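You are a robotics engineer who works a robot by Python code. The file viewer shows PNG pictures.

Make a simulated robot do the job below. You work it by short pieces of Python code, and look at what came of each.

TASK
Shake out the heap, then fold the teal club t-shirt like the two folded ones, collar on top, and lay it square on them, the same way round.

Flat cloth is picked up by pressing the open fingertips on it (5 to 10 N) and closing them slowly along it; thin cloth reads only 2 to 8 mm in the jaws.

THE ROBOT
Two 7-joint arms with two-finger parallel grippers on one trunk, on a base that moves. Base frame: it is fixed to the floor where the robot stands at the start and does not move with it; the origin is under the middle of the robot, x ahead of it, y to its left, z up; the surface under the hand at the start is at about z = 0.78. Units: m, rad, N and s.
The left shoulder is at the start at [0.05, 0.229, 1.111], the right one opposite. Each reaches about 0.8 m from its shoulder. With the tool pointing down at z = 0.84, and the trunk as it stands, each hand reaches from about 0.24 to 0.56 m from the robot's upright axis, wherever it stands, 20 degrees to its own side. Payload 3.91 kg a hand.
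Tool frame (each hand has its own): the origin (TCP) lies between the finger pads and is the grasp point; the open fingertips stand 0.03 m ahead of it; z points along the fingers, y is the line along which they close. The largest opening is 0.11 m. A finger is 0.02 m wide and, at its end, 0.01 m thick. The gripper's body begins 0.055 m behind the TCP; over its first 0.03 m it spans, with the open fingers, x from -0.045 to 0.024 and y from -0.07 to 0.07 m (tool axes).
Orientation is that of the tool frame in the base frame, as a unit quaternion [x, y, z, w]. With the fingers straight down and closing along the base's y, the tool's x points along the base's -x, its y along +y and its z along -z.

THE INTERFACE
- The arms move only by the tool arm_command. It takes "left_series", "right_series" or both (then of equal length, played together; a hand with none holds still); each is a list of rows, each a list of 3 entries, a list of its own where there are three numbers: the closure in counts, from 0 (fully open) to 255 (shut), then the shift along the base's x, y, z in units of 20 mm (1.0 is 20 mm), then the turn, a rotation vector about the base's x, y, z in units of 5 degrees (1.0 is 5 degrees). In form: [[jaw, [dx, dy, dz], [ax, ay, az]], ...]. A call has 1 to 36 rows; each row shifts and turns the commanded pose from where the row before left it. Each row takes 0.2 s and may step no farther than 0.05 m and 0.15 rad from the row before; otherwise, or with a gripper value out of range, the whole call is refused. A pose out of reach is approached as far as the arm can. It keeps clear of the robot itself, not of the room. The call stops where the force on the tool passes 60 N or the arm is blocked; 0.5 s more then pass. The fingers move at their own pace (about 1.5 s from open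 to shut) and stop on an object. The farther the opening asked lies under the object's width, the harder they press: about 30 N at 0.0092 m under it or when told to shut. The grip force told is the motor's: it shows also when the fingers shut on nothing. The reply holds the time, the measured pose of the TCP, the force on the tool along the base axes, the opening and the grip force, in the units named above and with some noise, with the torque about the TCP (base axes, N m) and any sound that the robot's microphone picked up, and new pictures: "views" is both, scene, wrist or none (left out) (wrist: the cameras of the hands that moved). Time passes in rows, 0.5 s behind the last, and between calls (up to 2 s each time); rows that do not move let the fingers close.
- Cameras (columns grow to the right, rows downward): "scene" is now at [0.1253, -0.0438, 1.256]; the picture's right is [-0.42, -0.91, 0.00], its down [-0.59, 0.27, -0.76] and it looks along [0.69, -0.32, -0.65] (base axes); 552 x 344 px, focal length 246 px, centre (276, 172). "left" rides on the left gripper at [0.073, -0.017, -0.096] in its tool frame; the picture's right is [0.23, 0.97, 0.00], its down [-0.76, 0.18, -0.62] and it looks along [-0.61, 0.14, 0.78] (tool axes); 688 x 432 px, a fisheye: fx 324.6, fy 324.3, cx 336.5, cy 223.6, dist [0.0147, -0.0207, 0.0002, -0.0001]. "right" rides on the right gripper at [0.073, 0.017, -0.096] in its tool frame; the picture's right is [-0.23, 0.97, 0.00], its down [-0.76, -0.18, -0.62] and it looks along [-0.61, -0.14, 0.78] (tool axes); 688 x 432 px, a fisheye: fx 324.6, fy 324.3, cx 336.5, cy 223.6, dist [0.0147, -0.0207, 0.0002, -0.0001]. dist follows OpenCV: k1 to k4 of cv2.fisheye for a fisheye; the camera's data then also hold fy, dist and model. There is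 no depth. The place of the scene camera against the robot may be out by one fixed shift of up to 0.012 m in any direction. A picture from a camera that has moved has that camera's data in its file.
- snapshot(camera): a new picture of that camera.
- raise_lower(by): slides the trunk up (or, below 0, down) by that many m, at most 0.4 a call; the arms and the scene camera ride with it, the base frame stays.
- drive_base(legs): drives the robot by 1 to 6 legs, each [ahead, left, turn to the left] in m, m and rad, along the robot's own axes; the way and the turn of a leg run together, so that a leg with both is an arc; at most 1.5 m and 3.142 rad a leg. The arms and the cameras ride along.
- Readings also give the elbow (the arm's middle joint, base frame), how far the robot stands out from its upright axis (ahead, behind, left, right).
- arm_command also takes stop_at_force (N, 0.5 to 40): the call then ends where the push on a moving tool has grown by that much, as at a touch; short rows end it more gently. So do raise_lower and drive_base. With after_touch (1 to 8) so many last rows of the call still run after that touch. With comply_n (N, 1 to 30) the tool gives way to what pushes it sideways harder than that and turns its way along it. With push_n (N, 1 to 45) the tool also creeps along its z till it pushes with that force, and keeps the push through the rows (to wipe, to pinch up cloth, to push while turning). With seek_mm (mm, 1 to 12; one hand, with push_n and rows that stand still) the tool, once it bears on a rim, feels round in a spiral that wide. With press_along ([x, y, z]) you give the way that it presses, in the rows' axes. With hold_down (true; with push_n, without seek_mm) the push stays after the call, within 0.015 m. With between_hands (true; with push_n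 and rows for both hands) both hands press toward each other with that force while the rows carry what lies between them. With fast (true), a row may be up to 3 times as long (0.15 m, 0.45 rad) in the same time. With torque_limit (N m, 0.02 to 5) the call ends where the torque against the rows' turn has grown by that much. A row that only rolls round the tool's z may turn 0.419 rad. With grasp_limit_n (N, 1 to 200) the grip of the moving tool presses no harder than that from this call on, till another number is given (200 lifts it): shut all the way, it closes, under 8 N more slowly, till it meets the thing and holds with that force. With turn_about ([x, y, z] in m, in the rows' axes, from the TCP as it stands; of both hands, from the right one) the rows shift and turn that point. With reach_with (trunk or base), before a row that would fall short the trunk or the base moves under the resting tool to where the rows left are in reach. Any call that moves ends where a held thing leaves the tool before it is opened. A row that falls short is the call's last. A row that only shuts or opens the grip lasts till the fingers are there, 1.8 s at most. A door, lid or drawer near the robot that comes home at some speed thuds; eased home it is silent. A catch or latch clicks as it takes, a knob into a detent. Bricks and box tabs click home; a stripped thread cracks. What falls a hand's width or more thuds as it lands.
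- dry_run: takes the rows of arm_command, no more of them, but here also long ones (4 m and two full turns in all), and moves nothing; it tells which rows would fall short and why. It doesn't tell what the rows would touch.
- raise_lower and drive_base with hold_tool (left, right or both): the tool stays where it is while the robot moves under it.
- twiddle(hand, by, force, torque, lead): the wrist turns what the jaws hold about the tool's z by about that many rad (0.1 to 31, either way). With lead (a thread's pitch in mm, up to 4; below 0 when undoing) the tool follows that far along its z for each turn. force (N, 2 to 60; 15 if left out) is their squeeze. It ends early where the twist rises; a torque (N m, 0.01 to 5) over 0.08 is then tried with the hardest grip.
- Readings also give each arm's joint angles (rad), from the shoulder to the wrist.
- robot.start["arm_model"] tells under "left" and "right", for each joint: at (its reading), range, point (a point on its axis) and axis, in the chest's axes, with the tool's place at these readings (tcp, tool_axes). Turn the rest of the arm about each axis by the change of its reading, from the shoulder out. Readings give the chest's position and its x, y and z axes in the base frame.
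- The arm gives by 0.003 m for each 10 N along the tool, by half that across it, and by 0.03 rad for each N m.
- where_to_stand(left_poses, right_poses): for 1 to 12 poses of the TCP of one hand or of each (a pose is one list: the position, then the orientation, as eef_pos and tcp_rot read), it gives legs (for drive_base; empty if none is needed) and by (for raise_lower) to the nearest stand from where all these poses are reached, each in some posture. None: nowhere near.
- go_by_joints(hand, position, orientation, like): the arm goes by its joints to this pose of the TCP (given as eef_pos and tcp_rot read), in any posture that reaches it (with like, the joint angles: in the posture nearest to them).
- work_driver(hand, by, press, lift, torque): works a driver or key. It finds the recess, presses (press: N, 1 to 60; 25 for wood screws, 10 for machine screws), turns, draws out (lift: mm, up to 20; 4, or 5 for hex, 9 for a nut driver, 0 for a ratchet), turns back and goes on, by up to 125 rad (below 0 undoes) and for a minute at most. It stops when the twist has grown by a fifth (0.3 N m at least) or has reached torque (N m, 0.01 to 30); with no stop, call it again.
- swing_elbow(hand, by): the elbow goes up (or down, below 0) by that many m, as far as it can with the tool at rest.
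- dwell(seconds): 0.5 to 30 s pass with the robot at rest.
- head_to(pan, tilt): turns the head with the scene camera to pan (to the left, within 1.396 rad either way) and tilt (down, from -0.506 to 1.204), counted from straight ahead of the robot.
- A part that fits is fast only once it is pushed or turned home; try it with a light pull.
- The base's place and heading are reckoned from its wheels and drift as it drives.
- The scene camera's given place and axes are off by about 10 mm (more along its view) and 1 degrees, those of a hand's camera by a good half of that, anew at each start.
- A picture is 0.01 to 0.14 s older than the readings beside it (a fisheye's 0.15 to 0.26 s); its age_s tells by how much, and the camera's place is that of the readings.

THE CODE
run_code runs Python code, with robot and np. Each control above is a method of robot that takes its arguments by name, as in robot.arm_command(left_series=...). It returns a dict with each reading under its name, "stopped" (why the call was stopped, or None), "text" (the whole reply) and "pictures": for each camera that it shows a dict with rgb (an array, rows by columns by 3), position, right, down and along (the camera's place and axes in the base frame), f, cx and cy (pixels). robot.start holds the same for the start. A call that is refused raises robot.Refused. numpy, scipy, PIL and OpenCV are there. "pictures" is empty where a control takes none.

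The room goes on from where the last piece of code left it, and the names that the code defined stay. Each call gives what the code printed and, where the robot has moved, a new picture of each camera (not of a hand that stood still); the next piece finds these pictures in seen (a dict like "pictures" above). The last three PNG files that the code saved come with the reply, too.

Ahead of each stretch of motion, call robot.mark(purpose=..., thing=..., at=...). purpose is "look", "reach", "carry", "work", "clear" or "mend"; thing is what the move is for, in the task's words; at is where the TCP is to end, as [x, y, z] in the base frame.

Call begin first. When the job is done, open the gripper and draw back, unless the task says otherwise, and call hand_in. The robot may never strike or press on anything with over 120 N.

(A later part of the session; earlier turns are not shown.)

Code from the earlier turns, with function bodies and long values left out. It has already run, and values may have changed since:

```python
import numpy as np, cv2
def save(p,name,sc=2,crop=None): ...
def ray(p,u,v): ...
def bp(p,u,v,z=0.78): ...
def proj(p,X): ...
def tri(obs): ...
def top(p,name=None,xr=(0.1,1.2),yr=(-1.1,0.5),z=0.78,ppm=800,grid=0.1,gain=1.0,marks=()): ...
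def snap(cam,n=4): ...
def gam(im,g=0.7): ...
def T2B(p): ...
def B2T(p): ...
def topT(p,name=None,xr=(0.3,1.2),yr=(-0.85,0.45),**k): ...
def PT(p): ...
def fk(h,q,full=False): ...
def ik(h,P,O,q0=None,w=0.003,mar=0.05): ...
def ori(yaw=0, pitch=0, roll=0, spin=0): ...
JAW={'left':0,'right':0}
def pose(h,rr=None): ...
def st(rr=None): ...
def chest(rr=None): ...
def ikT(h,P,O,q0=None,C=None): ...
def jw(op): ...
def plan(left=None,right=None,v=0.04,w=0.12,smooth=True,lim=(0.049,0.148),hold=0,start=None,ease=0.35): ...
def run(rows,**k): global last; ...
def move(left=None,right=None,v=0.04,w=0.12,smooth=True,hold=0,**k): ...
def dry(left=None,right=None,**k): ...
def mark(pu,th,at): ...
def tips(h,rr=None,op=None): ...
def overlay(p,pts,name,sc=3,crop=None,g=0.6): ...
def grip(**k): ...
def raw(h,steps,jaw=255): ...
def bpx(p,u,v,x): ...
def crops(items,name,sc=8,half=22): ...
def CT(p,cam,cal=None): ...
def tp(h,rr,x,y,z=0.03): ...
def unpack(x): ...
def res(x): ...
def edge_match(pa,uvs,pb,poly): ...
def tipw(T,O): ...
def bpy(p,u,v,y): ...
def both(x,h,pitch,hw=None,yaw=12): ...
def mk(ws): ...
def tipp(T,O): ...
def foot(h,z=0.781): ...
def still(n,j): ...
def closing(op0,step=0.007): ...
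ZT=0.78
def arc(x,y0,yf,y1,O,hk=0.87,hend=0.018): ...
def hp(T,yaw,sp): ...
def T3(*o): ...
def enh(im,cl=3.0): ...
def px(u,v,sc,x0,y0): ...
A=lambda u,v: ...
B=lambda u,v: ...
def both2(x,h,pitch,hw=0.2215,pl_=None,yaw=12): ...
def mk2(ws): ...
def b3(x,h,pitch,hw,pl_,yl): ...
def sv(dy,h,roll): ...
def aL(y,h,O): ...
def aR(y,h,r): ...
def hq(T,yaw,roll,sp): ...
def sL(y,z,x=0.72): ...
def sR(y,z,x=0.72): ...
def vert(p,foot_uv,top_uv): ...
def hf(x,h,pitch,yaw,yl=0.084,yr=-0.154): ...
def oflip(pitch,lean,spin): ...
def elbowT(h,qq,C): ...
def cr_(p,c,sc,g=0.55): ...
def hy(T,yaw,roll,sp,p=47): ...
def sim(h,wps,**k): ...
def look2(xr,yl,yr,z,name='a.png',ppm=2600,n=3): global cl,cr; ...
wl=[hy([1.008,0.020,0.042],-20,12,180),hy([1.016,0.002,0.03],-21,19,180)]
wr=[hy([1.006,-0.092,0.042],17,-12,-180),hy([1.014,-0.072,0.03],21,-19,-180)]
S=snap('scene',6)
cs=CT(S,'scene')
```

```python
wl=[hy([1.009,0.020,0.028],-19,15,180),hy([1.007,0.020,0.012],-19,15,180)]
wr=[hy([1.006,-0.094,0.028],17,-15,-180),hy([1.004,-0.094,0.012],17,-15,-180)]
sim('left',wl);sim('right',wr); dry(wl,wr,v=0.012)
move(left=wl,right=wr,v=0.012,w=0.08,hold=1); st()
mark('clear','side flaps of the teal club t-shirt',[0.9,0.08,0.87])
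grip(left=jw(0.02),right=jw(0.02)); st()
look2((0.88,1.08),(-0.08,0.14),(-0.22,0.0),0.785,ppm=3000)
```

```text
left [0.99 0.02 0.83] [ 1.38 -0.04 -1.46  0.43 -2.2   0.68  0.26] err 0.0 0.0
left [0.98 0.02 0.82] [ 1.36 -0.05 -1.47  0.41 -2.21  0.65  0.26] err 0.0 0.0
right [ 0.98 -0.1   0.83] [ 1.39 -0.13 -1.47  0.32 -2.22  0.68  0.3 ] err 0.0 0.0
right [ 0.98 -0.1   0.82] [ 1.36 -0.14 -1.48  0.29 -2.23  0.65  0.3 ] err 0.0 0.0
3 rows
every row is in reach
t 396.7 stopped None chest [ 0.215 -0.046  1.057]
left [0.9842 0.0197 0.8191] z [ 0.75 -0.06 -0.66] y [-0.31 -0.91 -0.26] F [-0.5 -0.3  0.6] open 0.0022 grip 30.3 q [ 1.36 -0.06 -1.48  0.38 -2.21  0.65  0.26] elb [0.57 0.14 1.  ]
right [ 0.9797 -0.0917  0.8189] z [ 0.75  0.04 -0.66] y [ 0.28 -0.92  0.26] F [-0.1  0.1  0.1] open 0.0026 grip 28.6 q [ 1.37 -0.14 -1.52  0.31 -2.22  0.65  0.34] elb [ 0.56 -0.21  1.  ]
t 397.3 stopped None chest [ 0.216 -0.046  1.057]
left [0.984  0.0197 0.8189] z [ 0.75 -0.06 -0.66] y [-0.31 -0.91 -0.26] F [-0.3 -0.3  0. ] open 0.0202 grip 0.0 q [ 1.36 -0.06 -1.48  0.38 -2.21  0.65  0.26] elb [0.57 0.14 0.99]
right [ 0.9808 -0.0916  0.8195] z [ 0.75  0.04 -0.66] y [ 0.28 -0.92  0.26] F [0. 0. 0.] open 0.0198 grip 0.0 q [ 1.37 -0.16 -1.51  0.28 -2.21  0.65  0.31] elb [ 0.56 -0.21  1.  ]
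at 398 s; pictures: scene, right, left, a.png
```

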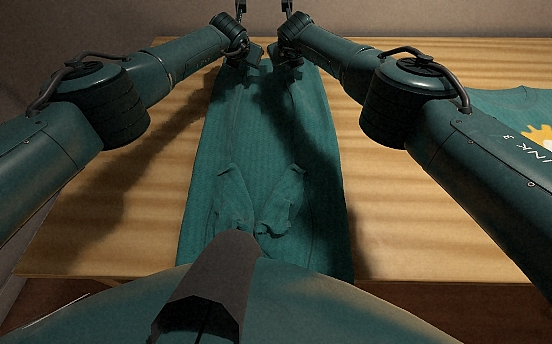

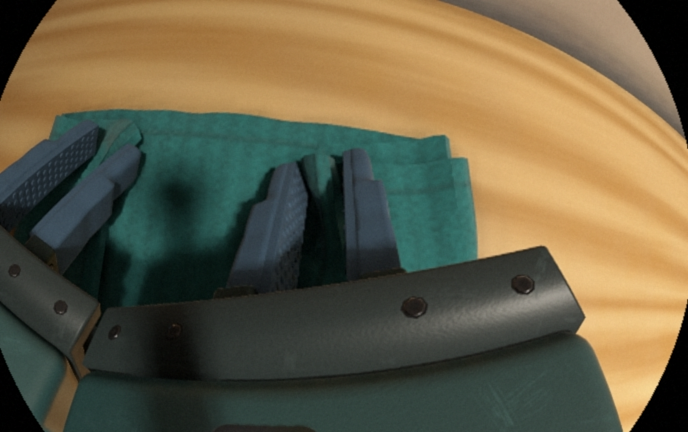

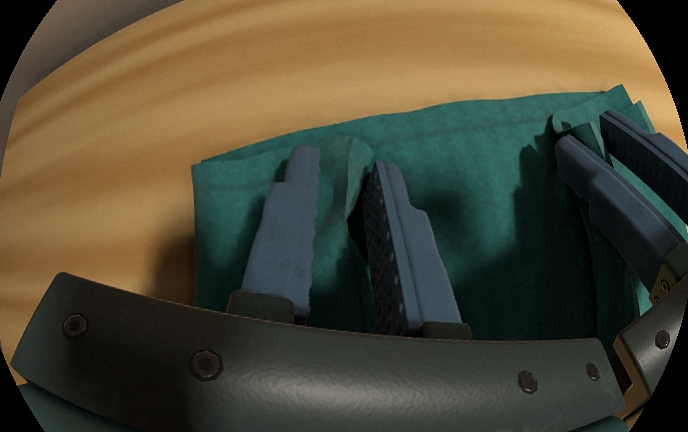

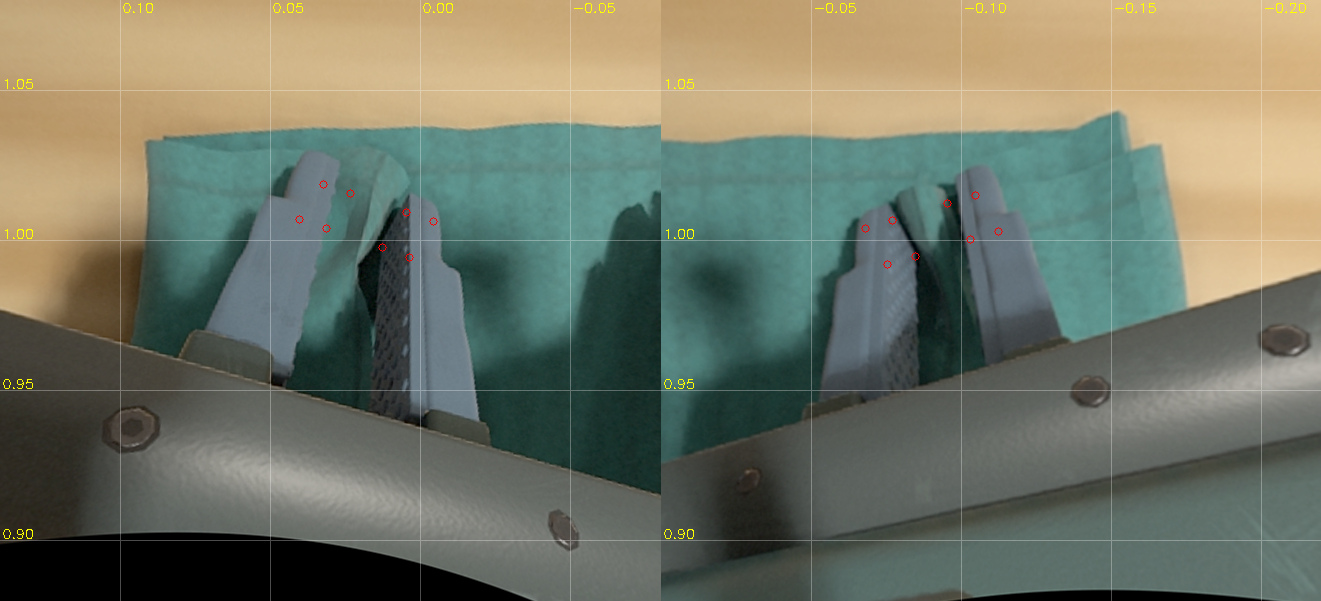

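```python
wl=[hy([0.99,0.024,0.045],-16,12,180),hy([0.91,0.07,0.085],-6,4,180,p=42),hy([0.80,0.115,0.09],0,0,180,p=32)+(jw(0.004),)]
wr=[hy([0.988,-0.098,0.045],15,-12,-180),hy([0.91,-0.145,0.085],6,-4,-180,p=42),hy([0.80,-0.19,0.09],0,0,-180,p=32)+(jw(0.004),)]
mark('reach','teal club t-shirt (smooth the side folds)',[0.7,0.10,0.82])
move(left=wl,right=wr,v=0.03,hold=1); st()
look2((0.7,1.06),(-0.08,0.16),(-0.24,0.0),0.786,ppm=2600)
S=snap('scene',6); cs=CT(S,'scene'); top(dict(cs,rgb=gam(cs['rgb'],0.6)),'t.png',xr=(0.4,1.12),yr=(-0.3,0.25),z=0.787,ppm=1400,grid=0.05);
```

```text
t 400.0 stopped None chest [ 0.216 -0.046  1.057]
left [0.7837 0.1147 0.9022] z [ 0.53  0.   -0.85] y [ 0. -1. -0.] F [-0.3  0.1  0.1] open 0.0044 grip 0.1 q [ 1.46  0.69 -1.4   1.75 -2.13  1.4   1.07] elb [0.52 0.36 1.03]
right [ 0.7834 -0.1902  0.9019] z [ 0.53 -0.01 -0.85] y [ 0.   -1.    0.01] F [0.1 0.2 0.1] open 0.0033 grip 0.1 q [ 1.48  0.64 -1.43  1.73 -2.13  1.41  1.1 ] elb [ 0.52 -0.44  1.04]
at 400 s; pictures: scene, right, left, a.png, t.png
```

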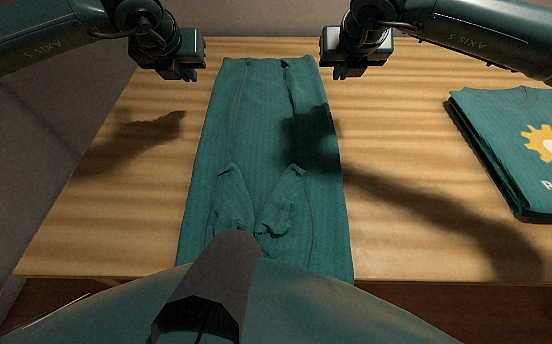

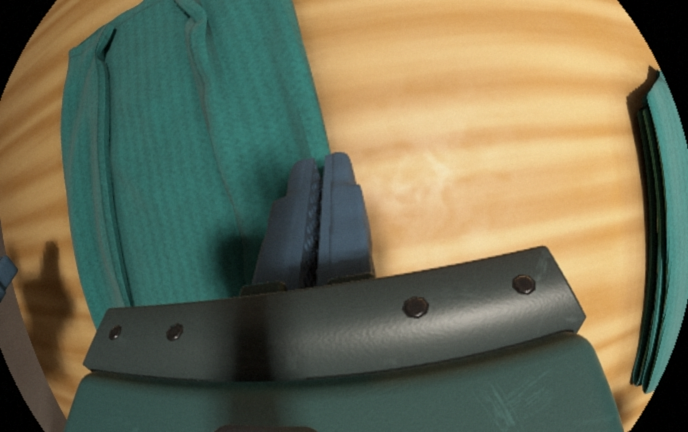

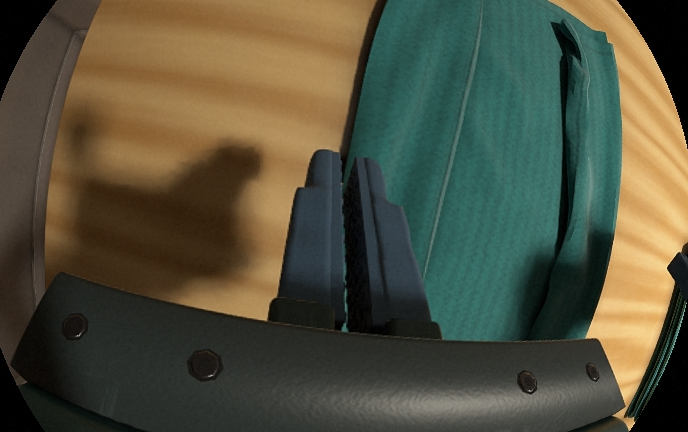

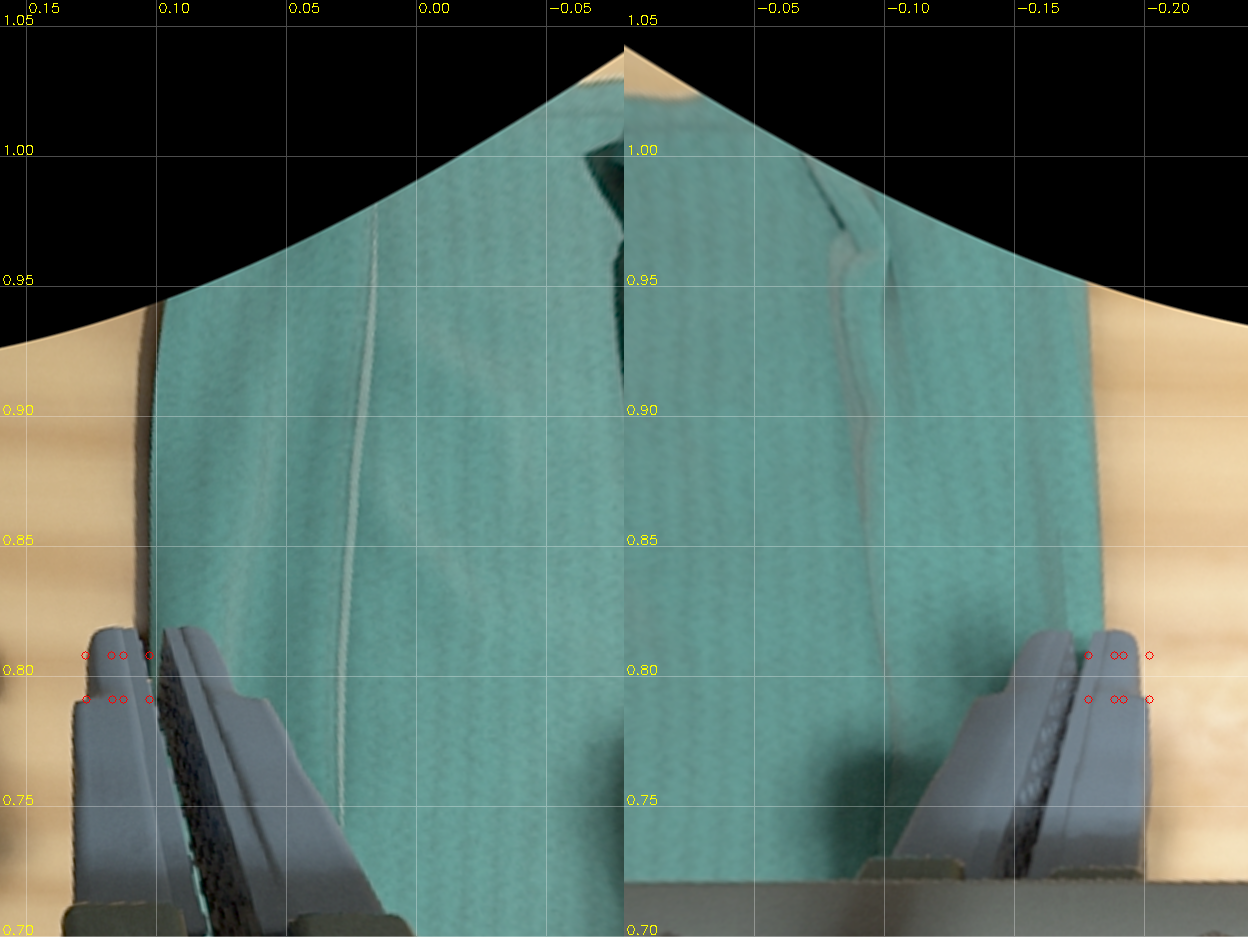

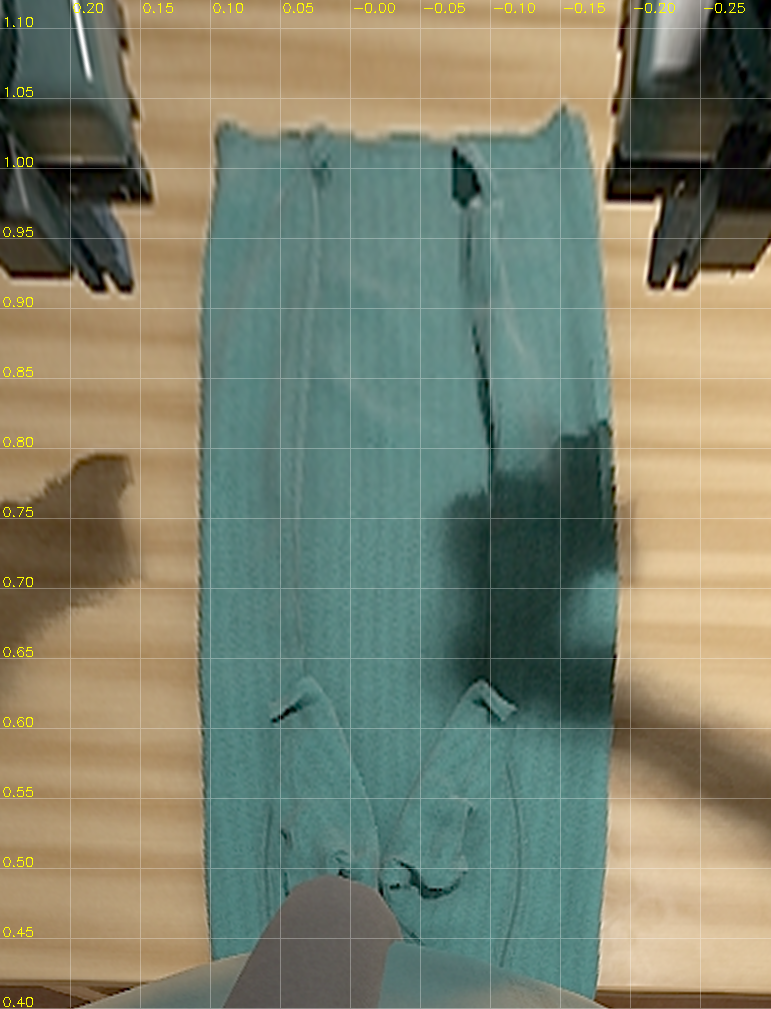

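```python
def hz(T,yaw,roll,sp,p=22):
    O=ori(yaw=yaw,pitch=p,roll=roll,spin=sp); return (tipp([T[0],T[1],ZT+0.01*np.sin(np.radians(p))+T[2]],O),O)
wl=[hz([0.745,0.055,0.045],-6,0,180)+(jw(0.042),),hz([0.735,0.043,0.014],-8,0,180)]
wr=[hz([0.745,-0.13,0.045],6,0,-180)+(jw(0.042),),hz([0.735,-0.117,0.014],8,0,-180)]
dry(wl,wr,v=0.02)
mark('reach','side flaps of the teal club t-shirt',hz([0.735,0.043,0.004],-8,0,180)[0])
move(left=wl,right=wr,v=0.02,hold=2); st()
look2((0.64,0.84),(-0.06,0.16),(-0.22,0.0),0.785,ppm=3200)
```

```text
7 rows
every row is in reach
t 401.9 stopped None chest [ 0.215 -0.046  1.057]
left [0.7246 0.045  0.8256] z [ 0.37 -0.05 -0.93] y [-0.14 -0.99 -0.  ] F [-0.2  0.1  0.2] open 0.0414 grip 0.0 q [ 1.35  0.56 -1.46  1.79 -2.1   1.42  1.1 ] elb [0.53 0.33 1.  ]
right [ 0.7242 -0.1183  0.8259] z [ 0.36  0.06 -0.93] y [ 0.14 -0.99 -0.01] F [-0.3  0.2 -0.1] open 0.0414 grip 0.1 q [ 1.38  0.5  -1.51  1.76 -2.08  1.4   1.14] elb [ 0.54 -0.41  1.01]
at 402 s; pictures: scene, right, left, a.png
```

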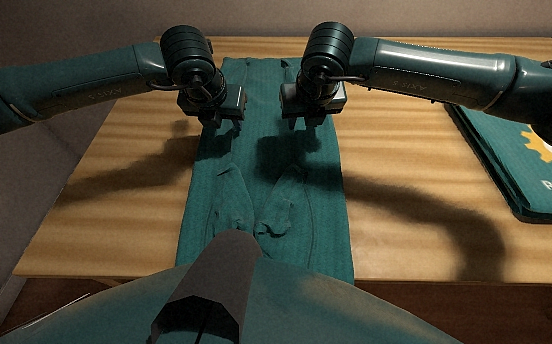

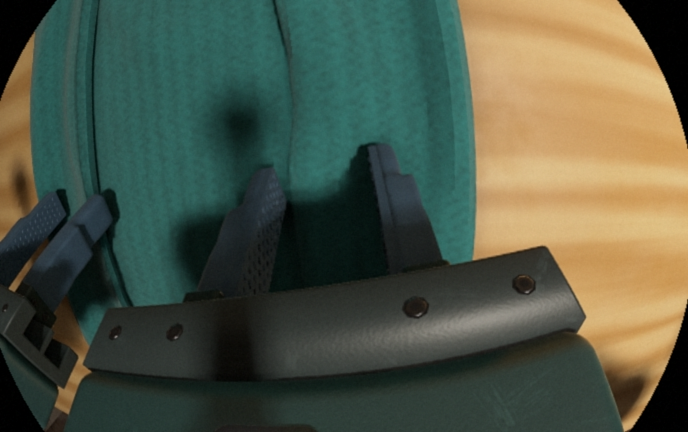

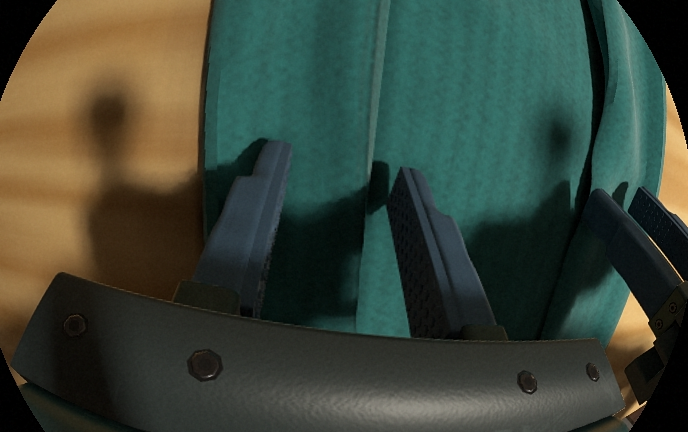

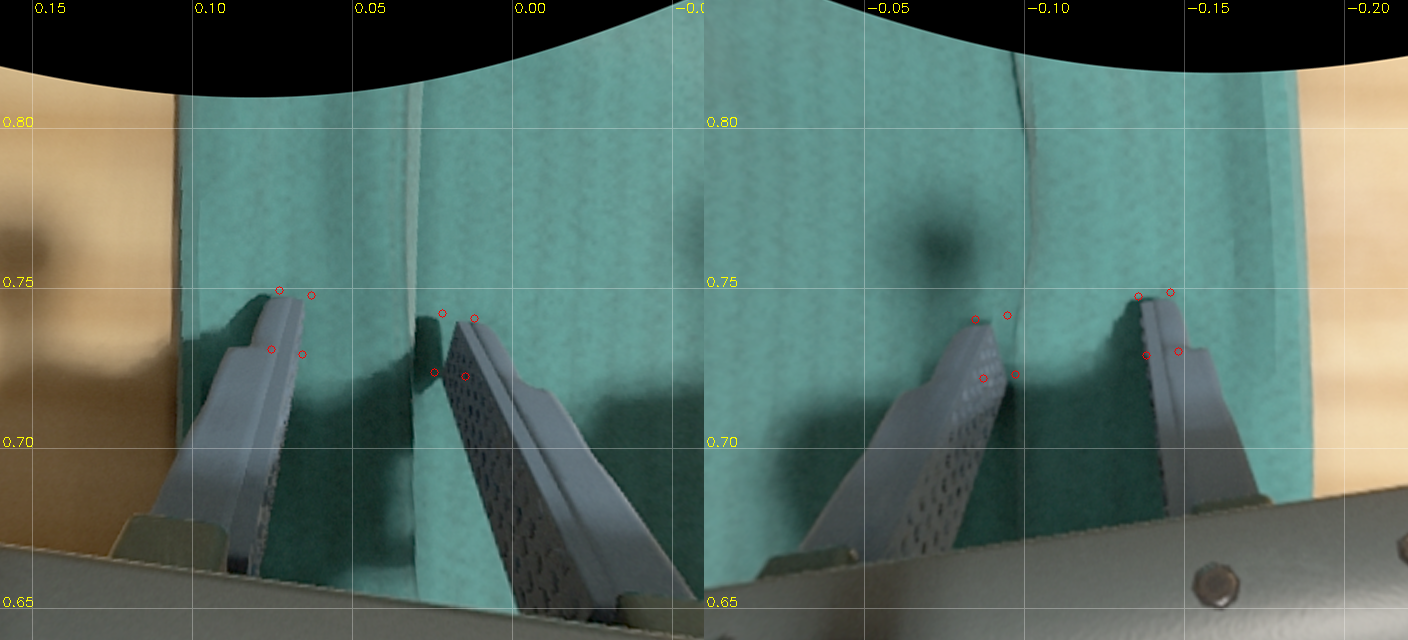

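```python
move(left=[hz([0.735,0.044,0.004],-8,0,180)],right=[hz([0.735,-0.111,0.004],8,0,-180)],v=0.008,hold=2); st()
print(tips('left')[:,2].min(),tips('right')[:,2].min())
mark('mend','side flaps of the teal club t-shirt (fold deeper)',hz([0.735,0.008,0.012],-10,-22,180)[0])
grip(left=255,right=255); st()
move(left=[hz([0.735,0.038,0.028],-9,-8,180)],right=[hz([0.735,-0.107,0.028],9,8,-180)],v=0.012,hold=1); st()
look2((0.62,0.84),(-0.06,0.16),(-0.22,0.0),0.785,ppm=3200)
```

```text
t 402.8 stopped None chest [ 0.215 -0.046  1.057]
left [0.7236 0.0451 0.8158] z [ 0.37 -0.05 -0.93] y [-0.14 -0.99 -0.  ] F [-0.1  0.1  0.2] open 0.0414 grip 0.1 q [ 1.33  0.56 -1.47  1.79 -2.12  1.4   1.11] elb [0.53 0.33 0.99]
right [ 0.7241 -0.1132  0.8154] z [ 0.37  0.05 -0.93] y [ 0.14 -0.99  0.  ] F [-0.2 -0.3  0.1] open 0.0416 grip 0.1 q [ 1.36  0.48 -1.52  1.75 -2.11  1.39  1.15] elb [ 0.54 -0.4   1.  ]
0.7842292198385873 0.783762016689152
t 403.8 stopped None chest [ 0.215 -0.046  1.057]
left [0.7237 0.045  0.8159] z [ 0.37 -0.05 -0.93] y [-0.14 -0.99 -0.  ] F [-0.3 -0.2  0.4] open 0.002 grip 28.2 q [ 1.33  0.56 -1.47  1.79 -2.12  1.4   1.11] elb [0.53 0.33 0.99]
right [ 0.724  -0.1131  0.8156] z [ 0.37  0.05 -0.93] y [ 0.14 -0.99  0.  ] F [-0.3 -0.2  0.2] open 0.0026 grip 29.4 q [ 1.36  0.48 -1.52  1.75 -2.11  1.39  1.15] elb [ 0.54 -0.4   1.  ]
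t 404.9 stopped None chest [ 0.215 -0.046  1.058]
left [0.7239 0.0442 0.8396] z [ 0.35 -0.19 -0.92] y [-0.15 -0.98  0.15] F [-0.4 -0.1 -0.3] open 0.002 grip 27.9 q [ 1.33  0.63 -1.41  1.82 -2.02  1.31  1.07] elb [0.52 0.35 1.  ]
right [ 0.7245 -0.1119  0.8395] z [ 0.35  0.18 -0.92] y [ 0.15 -0.98 -0.14] F [-0.4 -0.1 -0.2] open 0.0026 grip 28.8 q [ 1.36  0.55 -1.44  1.78 -2.02  1.32  1.11] elb [ 0.53 -0.42  1.  ]
at 405 s; pictures: scene, right, left, a.png
```

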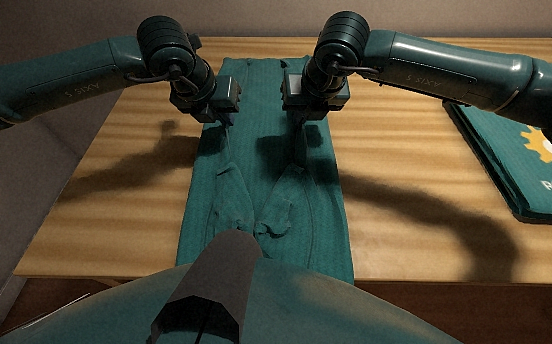

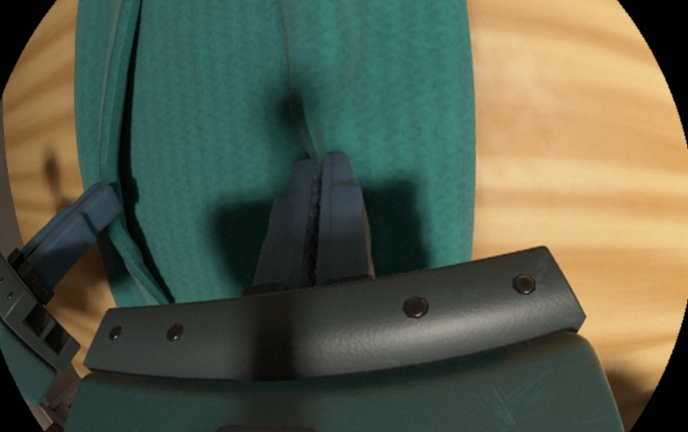

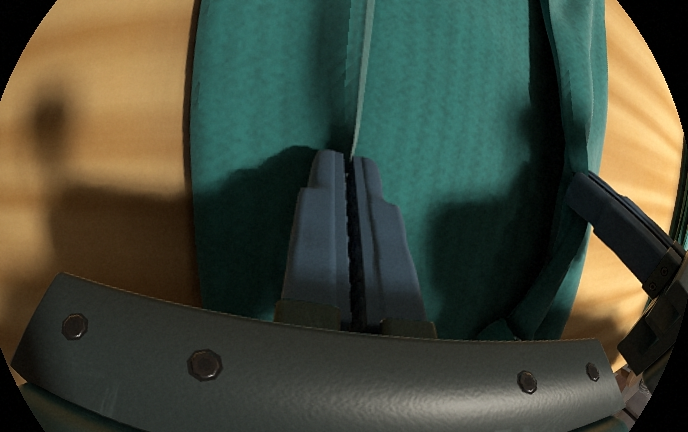

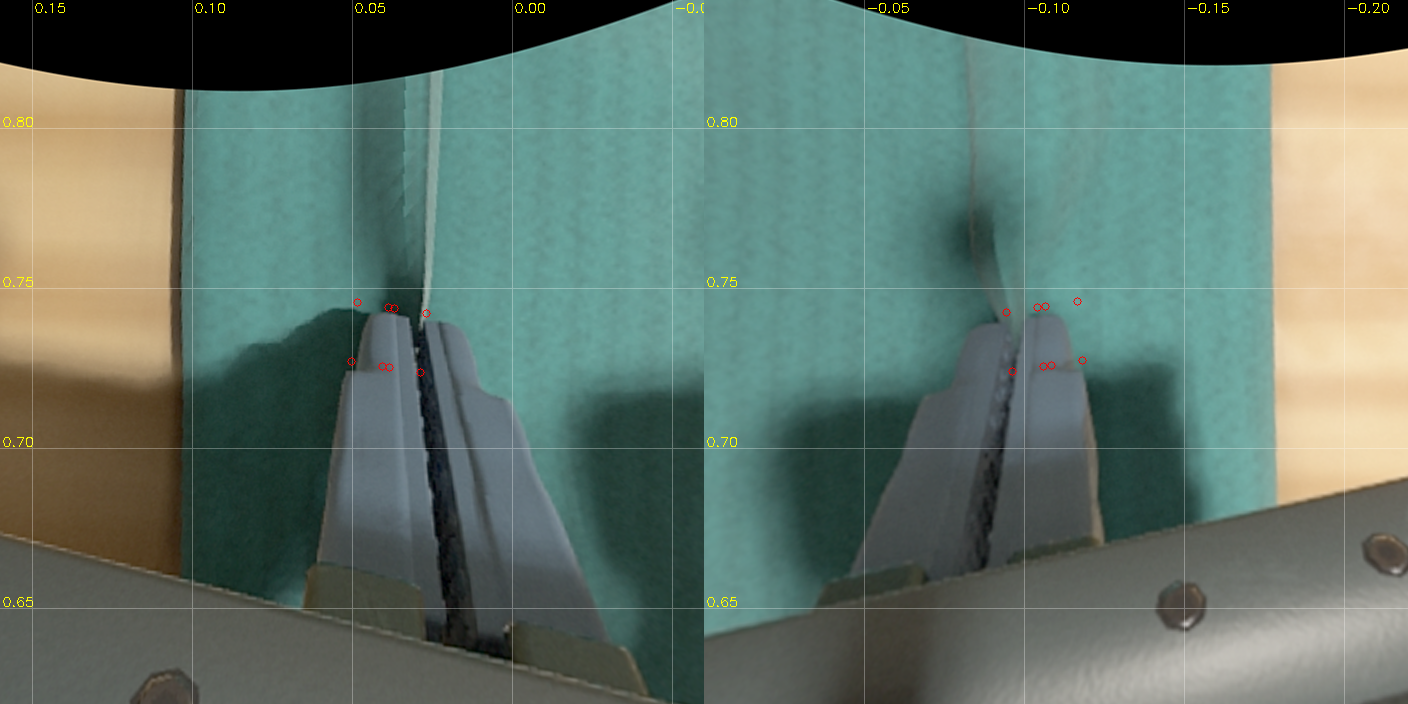

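```python
wl=[hz([0.735,0.020,0.042],-11,-18,180),hz([0.735,0.004,0.032],-12,-23,180),hz([0.735,0.003,0.014],-12,-23,180)]
wr=[hz([0.735,-0.097,0.038],11,18,-180),hz([0.735,-0.088,0.03],12,23,-180),hz([0.735,-0.087,0.014],12,23,-180)]
def gap(a,b):
    out=[]
    for (P,O) in (a[:2],b[:2]):
        out.append(np.array([P+O@np.array([x,y,z]) for x in(-0.045,0.024) for y in(-0.072,0.072) for z in(-0.055,-0.085)])[:,1])
    return round(out[0].min()-out[1].max(),3)
print([gap(a,b) for a,b in zip(wl,wr)]); dry(wl,wr,v=0.014)
move(left=wl,right=wr,v=0.014,w=0.09,hold=1); st()
look2((0.62,0.84),(-0.06,0.16),(-0.22,0.0),0.785,ppm=3200)
S=snap('scene',6); cs=CT(S,'scene'); top(dict(cs,rgb=gam(cs['rgb'],0.6)),'t.png',xr=(0.4,1.12),yr=(-0.3,0.25),z=0.787,ppm=1400,grid=0.05);
```

```text
[np.float64(0.039), np.float64(0.033), np.float64(0.031)]
5 rows
every row is in reach
t 406.3 stopped None chest [ 0.215 -0.046  1.058]
left [0.7268 0.0155 0.8228] z [ 0.29 -0.43 -0.86] y [-0.19 -0.9   0.39] F [-0.1  0.1  0.3] open 0.002 grip 28.1 q [ 1.21  0.64 -1.33  1.75 -1.91  1.1   0.96] elb [0.51 0.35 0.97]
right [ 0.7265 -0.1008  0.8235] z [ 0.3   0.43 -0.85] y [ 0.19 -0.9  -0.39] F [-0.1  0.2  0.2] open 0.0026 grip 28.8 q [ 1.23  0.62 -1.36  1.75 -1.92  1.08  0.98] elb [ 0.51 -0.44  0.97]
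at 406 s; pictures: scene, right, left, a.png, t.png
```

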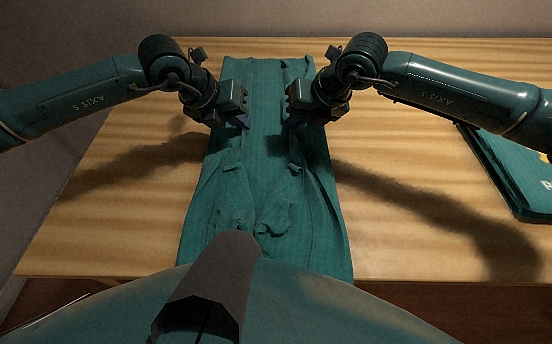

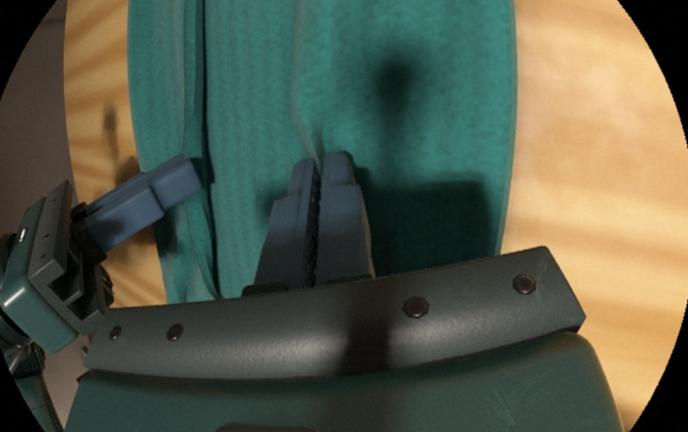

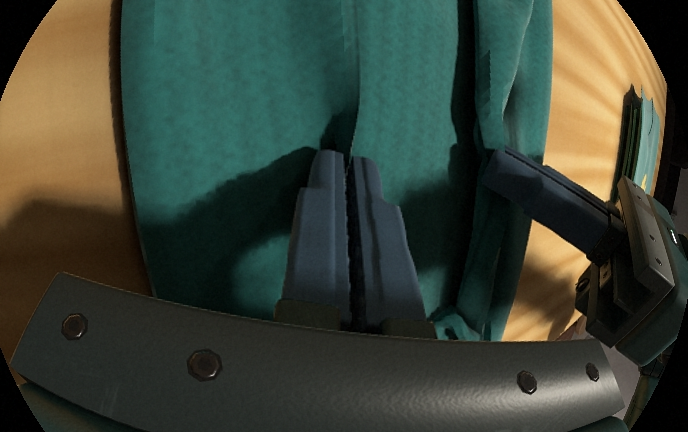

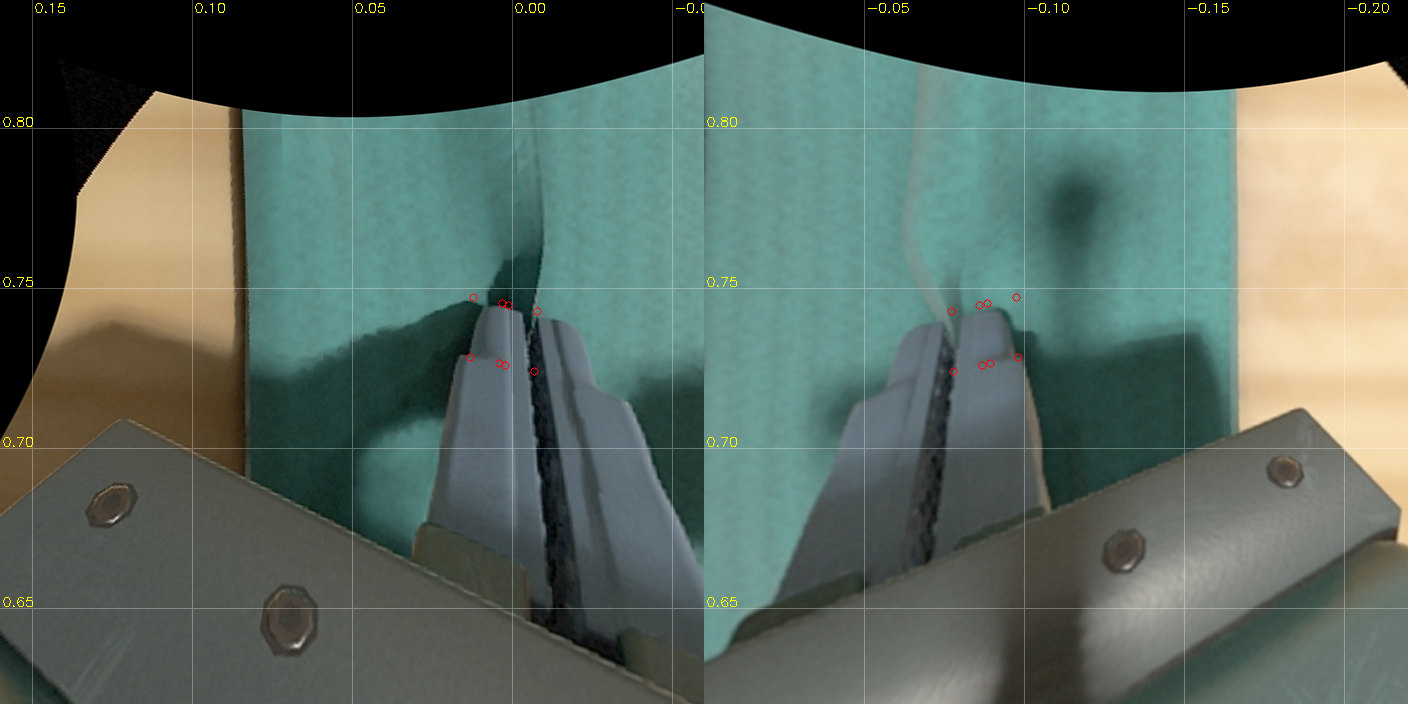

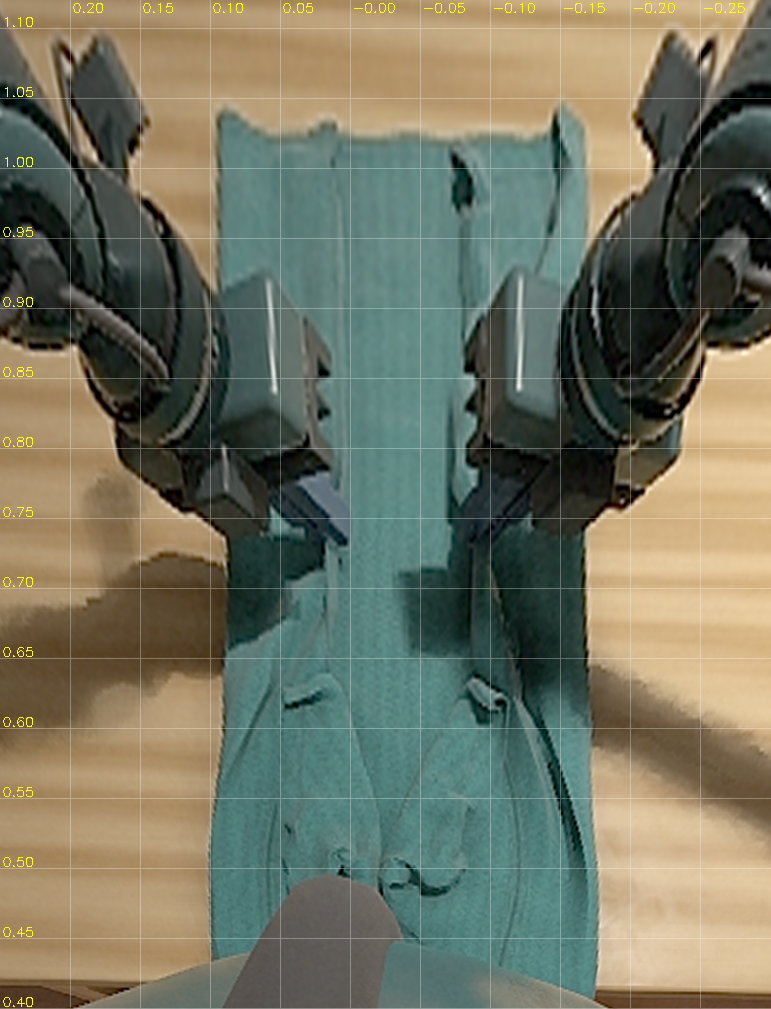

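```python
mark('clear','side flaps of the teal club t-shirt',[0.75,0.03,0.85])
grip(left=jw(0.018),right=jw(0.018))
wl=[hz([0.728,0.014,0.045],-12,-22,180),hy([0.84,0.07,0.085],-6,-8,180,p=36)+(jw(0.044),),hy([0.975,0.075,0.06],-6,0,180)]
wr=[hz([0.728,-0.098,0.045],12,22,-180),hy([0.84,-0.14,0.085],6,8,-180,p=36)+(jw(0.044),),hy([0.975,-0.14,0.06],6,0,-180)]
print([gap(a,b) for a,b in zip(wl,wr)])
mark('reach','hem of the teal club t-shirt',hy([1.02,0.06,0.0],-8,0,180)[0])
move(left=wl,right=wr,v=0.032,hold=1); st()
look2((0.9,1.08),(-0.06,0.16),(-0.22,0.0),0.786,ppm=3200)
S=snap('scene',6); cs=CT(S,'scene'); top(dict(cs,rgb=gam(cs['rgb'],0.6)),'t.png',xr=(0.4,1.12),yr=(-0.3,0.25),z=0.787,ppm=1400,grid=0.05);
```

```text
[np.float64(0.05), np.float64(0.098), np.float64(0.081)]
t 409.8 stopped None chest [ 0.215 -0.046  1.057]
left [0.9531 0.0772 0.8673] z [ 0.73 -0.07 -0.68] y [-0.11 -0.99 -0.01] F [-0.6  0.2  0.3] open 0.044 grip 0.2 q [ 1.38  0.3  -1.4   0.96 -2.3   0.88  0.73] elb [0.56 0.26 1.  ]
right [ 0.9534 -0.1419  0.868 ] z [ 0.73  0.08 -0.68] y [ 0.11 -0.99  0.01] F [-0.4  0.1  0.1] open 0.0436 grip 0.1 q [ 1.4   0.23 -1.44  0.91 -2.29  0.88  0.76] elb [ 0.57 -0.33  1.01]
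at 410 s; pictures: scene, right, left, a.png, t.png
```

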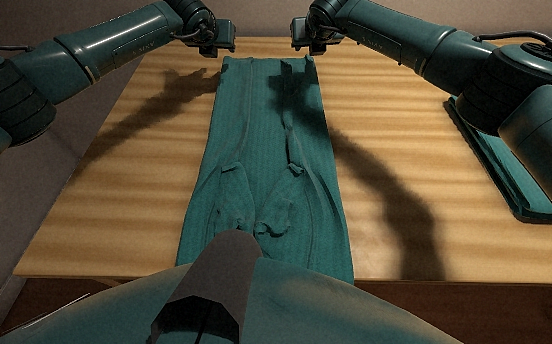

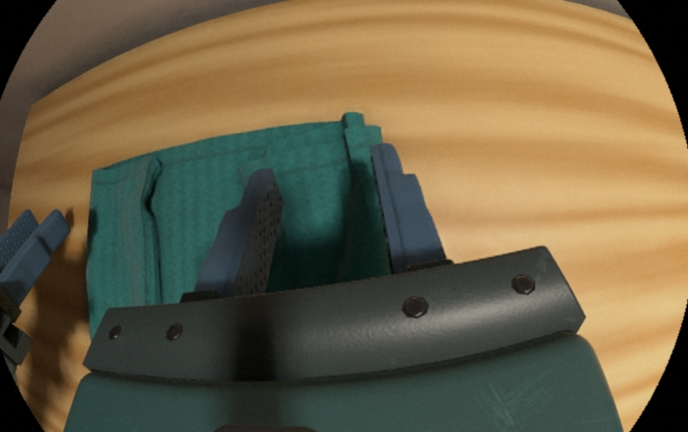

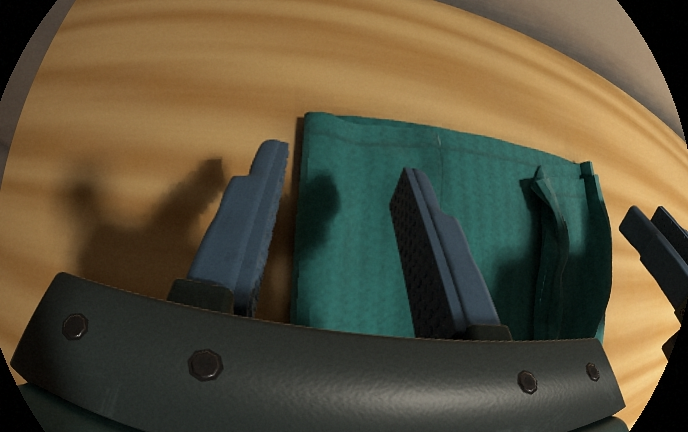

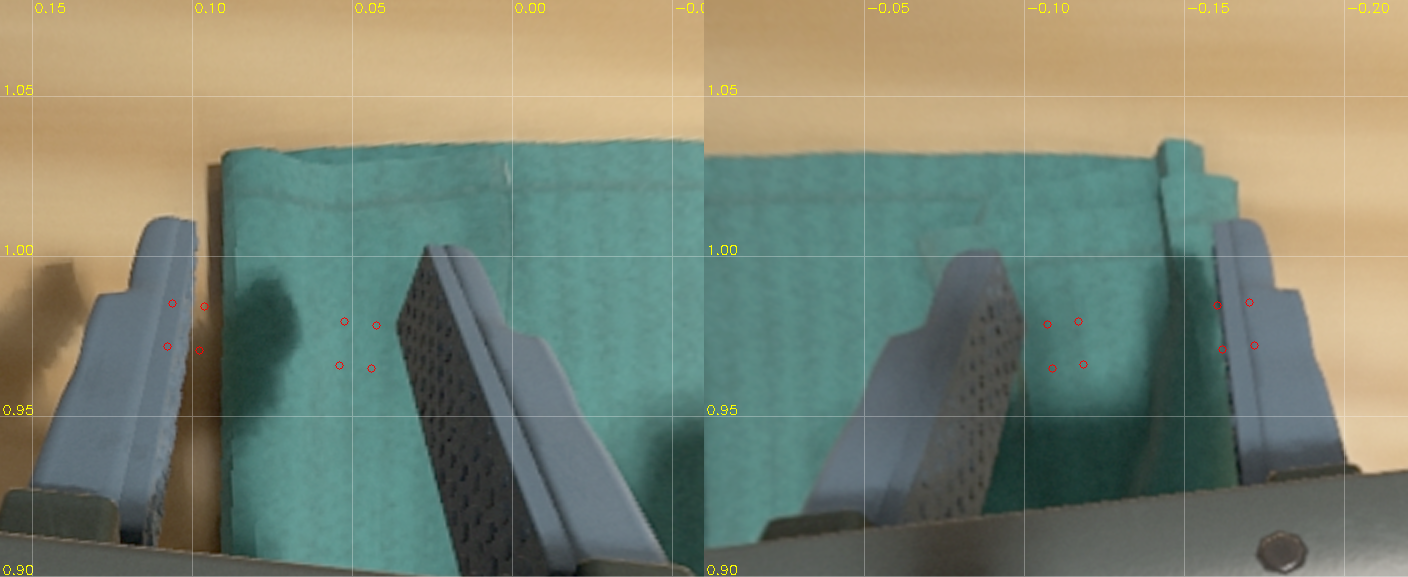

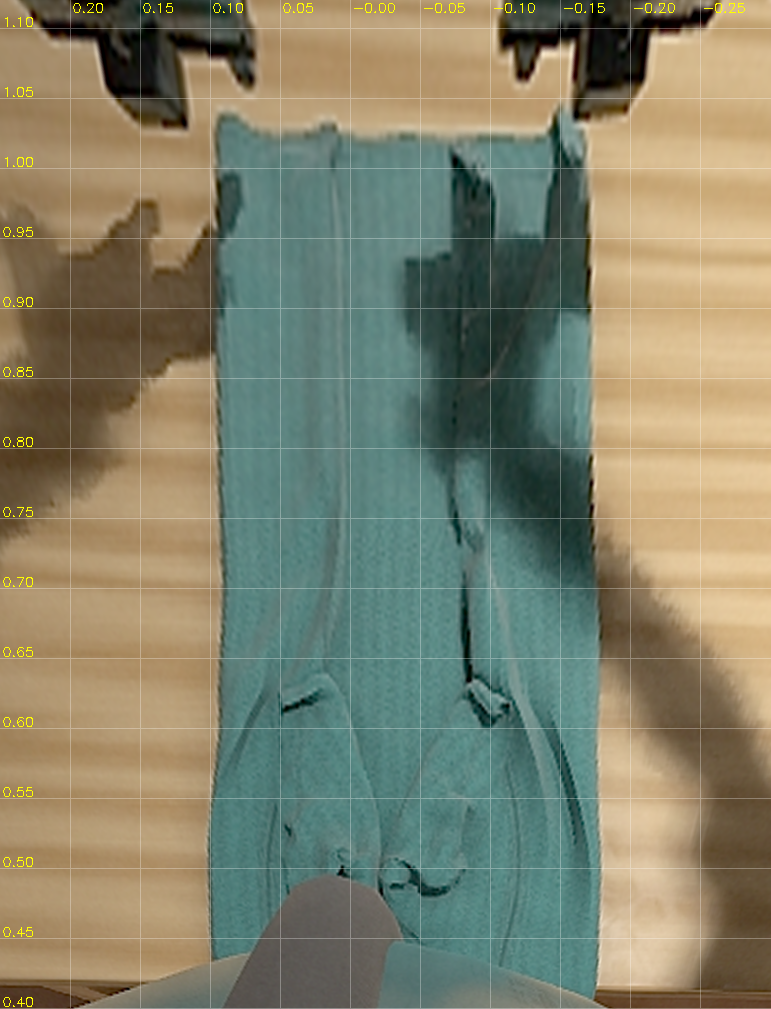

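```python
wl=[hy([1.010,0.054,0.025],-10,0,180),hy([1.017,0.050,0.005],-11,0,180)]
wr=[hy([1.006,-0.126,0.025],9,0,-180),hy([1.013,-0.123,0.005],10,0,-180)]
print([gap(a,b) for a,b in zip(wl,wr)]); sim('left',wl); sim('right',wr); dry(wl,wr,v=0.015)
move(left=wl,right=wr,v=0.015)
run({'left_series':still(4,JAW['left']),'right_series':still(4,JAW['right'])},push_n=7,press_along=[0,0,-1]); st()
print(tips('left')[:,2].min(),tips('right')[:,2].min())
look2((0.92,1.08),(-0.06,0.16),(-0.22,0.0),0.784,ppm=3200)
```

```text
[np.float64(0.053), np.float64(0.048)]
left [0.99 0.06 0.83] [ 1.36  0.06 -1.35  0.48 -2.12  0.69  0.37] err 0.0 0.0
left [1.   0.05 0.81] [ 1.36 -0.1  -1.26  0.14 -1.99  0.58  0.08] err 0.001 0.0
right [ 0.98 -0.13  0.83] [ 1.37  0.02 -1.39  0.47 -2.15  0.7   0.46] err 0.0 0.0
right [ 0.99 -0.13  0.81] [ 1.36 -0.14 -1.3   0.14 -2.03  0.59  0.18] err 0.002 0.0
5 rows
every row is in reach
t 413.7 stopped None chest [ 0.215 -0.046  1.058]
left [0.9934 0.0544 0.8097] z [ 0.72 -0.14 -0.68] y [-0.19 -0.98  0.  ] F [-1.3  0.6  4.9] open 0.044 grip 0.5 q [ 1.32 -0.13 -0.66  0.12 -2.54  0.6   0.03] elb [0.57 0.13 1.  ]
right [ 0.9885 -0.1275  0.8088] z [ 0.72  0.13 -0.68] y [ 0.17 -0.98 -0.  ] F [ 0.6 -0.2  1.6] open 0.0436 grip 0.1 q [ 1.36 -0.14 -1.47  0.12 -1.85  0.56  0.18] elb [ 0.56 -0.21  1.  ]
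0.7819303058197299 0.7809461643540873
at 414 s; pictures: scene, right, left, a.png
```

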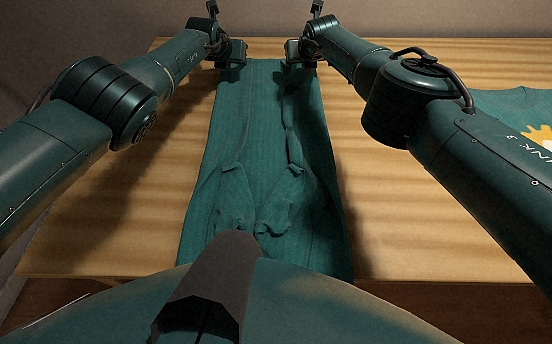

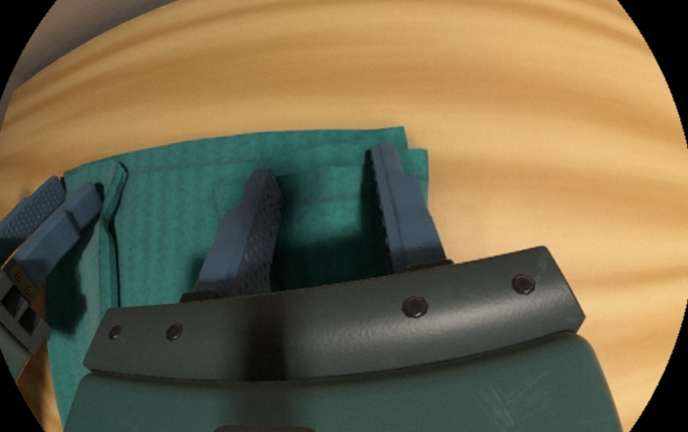

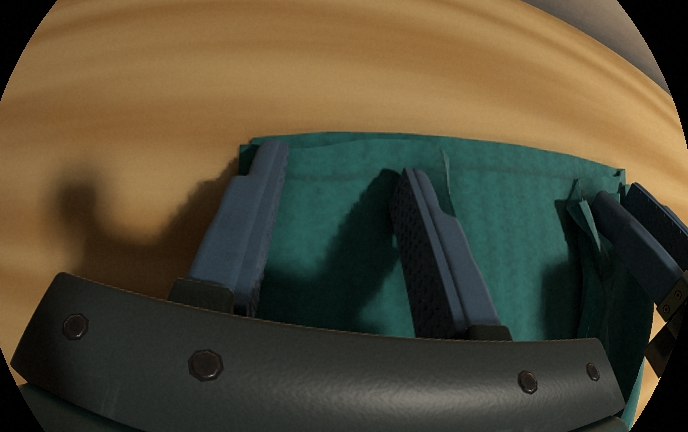

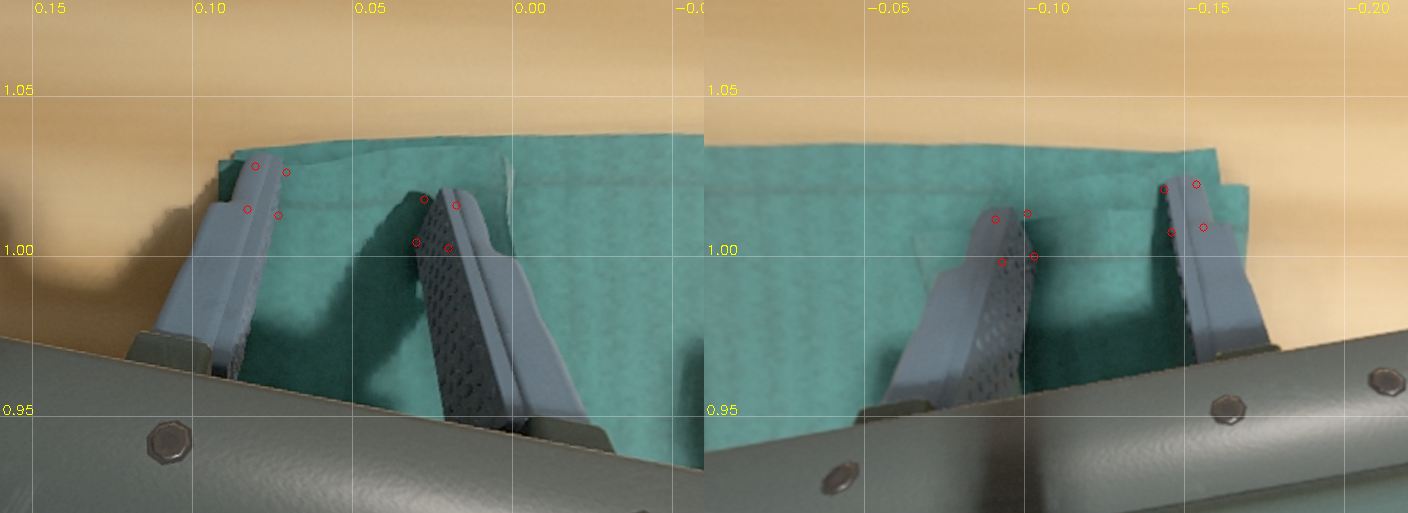

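```python
last=robot.raise_lower(by=-0.04,hold_tool='both'); st()
run({'left_series':still(4,JAW['left']),'right_series':still(4,JAW['right'])},push_n=7,press_along=[0,0,-1]); st()
print(tips('left')[:,2].min(),tips('right')[:,2].min())
```

```text
t 415.9 stopped None chest [ 0.215 -0.046  1.044]
left [0.9953 0.0537 0.8097] z [ 0.72 -0.14 -0.68] y [-0.19 -0.98  0.  ] F [-2.1  0.7  5.5] open 0.044 grip 0.0 q [ 1.38 -0.15 -0.82  0.04 -2.34  0.58 -0.01] elb [0.57 0.12 1.  ]
right [ 0.9893 -0.1279  0.8097] z [ 0.72  0.13 -0.68] y [ 0.17 -0.99 -0.  ] F [-0.4  0.2  0.3] open 0.0436 grip 0.0 q [ 1.4  -0.07 -1.6   0.28 -1.83  0.6   0.31] elb [ 0.57 -0.23  0.99]
t 417.0 stopped None chest [ 0.214 -0.046  1.044]
left [0.995  0.0538 0.8095] z [ 0.73 -0.14 -0.67] y [-0.19 -0.98  0.  ] F [-2.2  0.3  7. ] open 0.044 grip 0.1 q [ 1.37 -0.14 -0.83  0.07 -2.35  0.59  0.  ] elb [0.57 0.12 1.  ]
right [ 0.99   -0.1274  0.8074] z [ 0.73  0.13 -0.68] y [ 0.17 -0.99 -0.  ] F [-1.9 -0.6  7.4] open 0.0436 grip 0.1 q [ 1.39 -0.11 -1.57  0.19 -1.8   0.58  0.24] elb [ 0.57 -0.22  0.99]
0.7818477170004982 0.7796672815155953
at 417 s; pictures: scene
```

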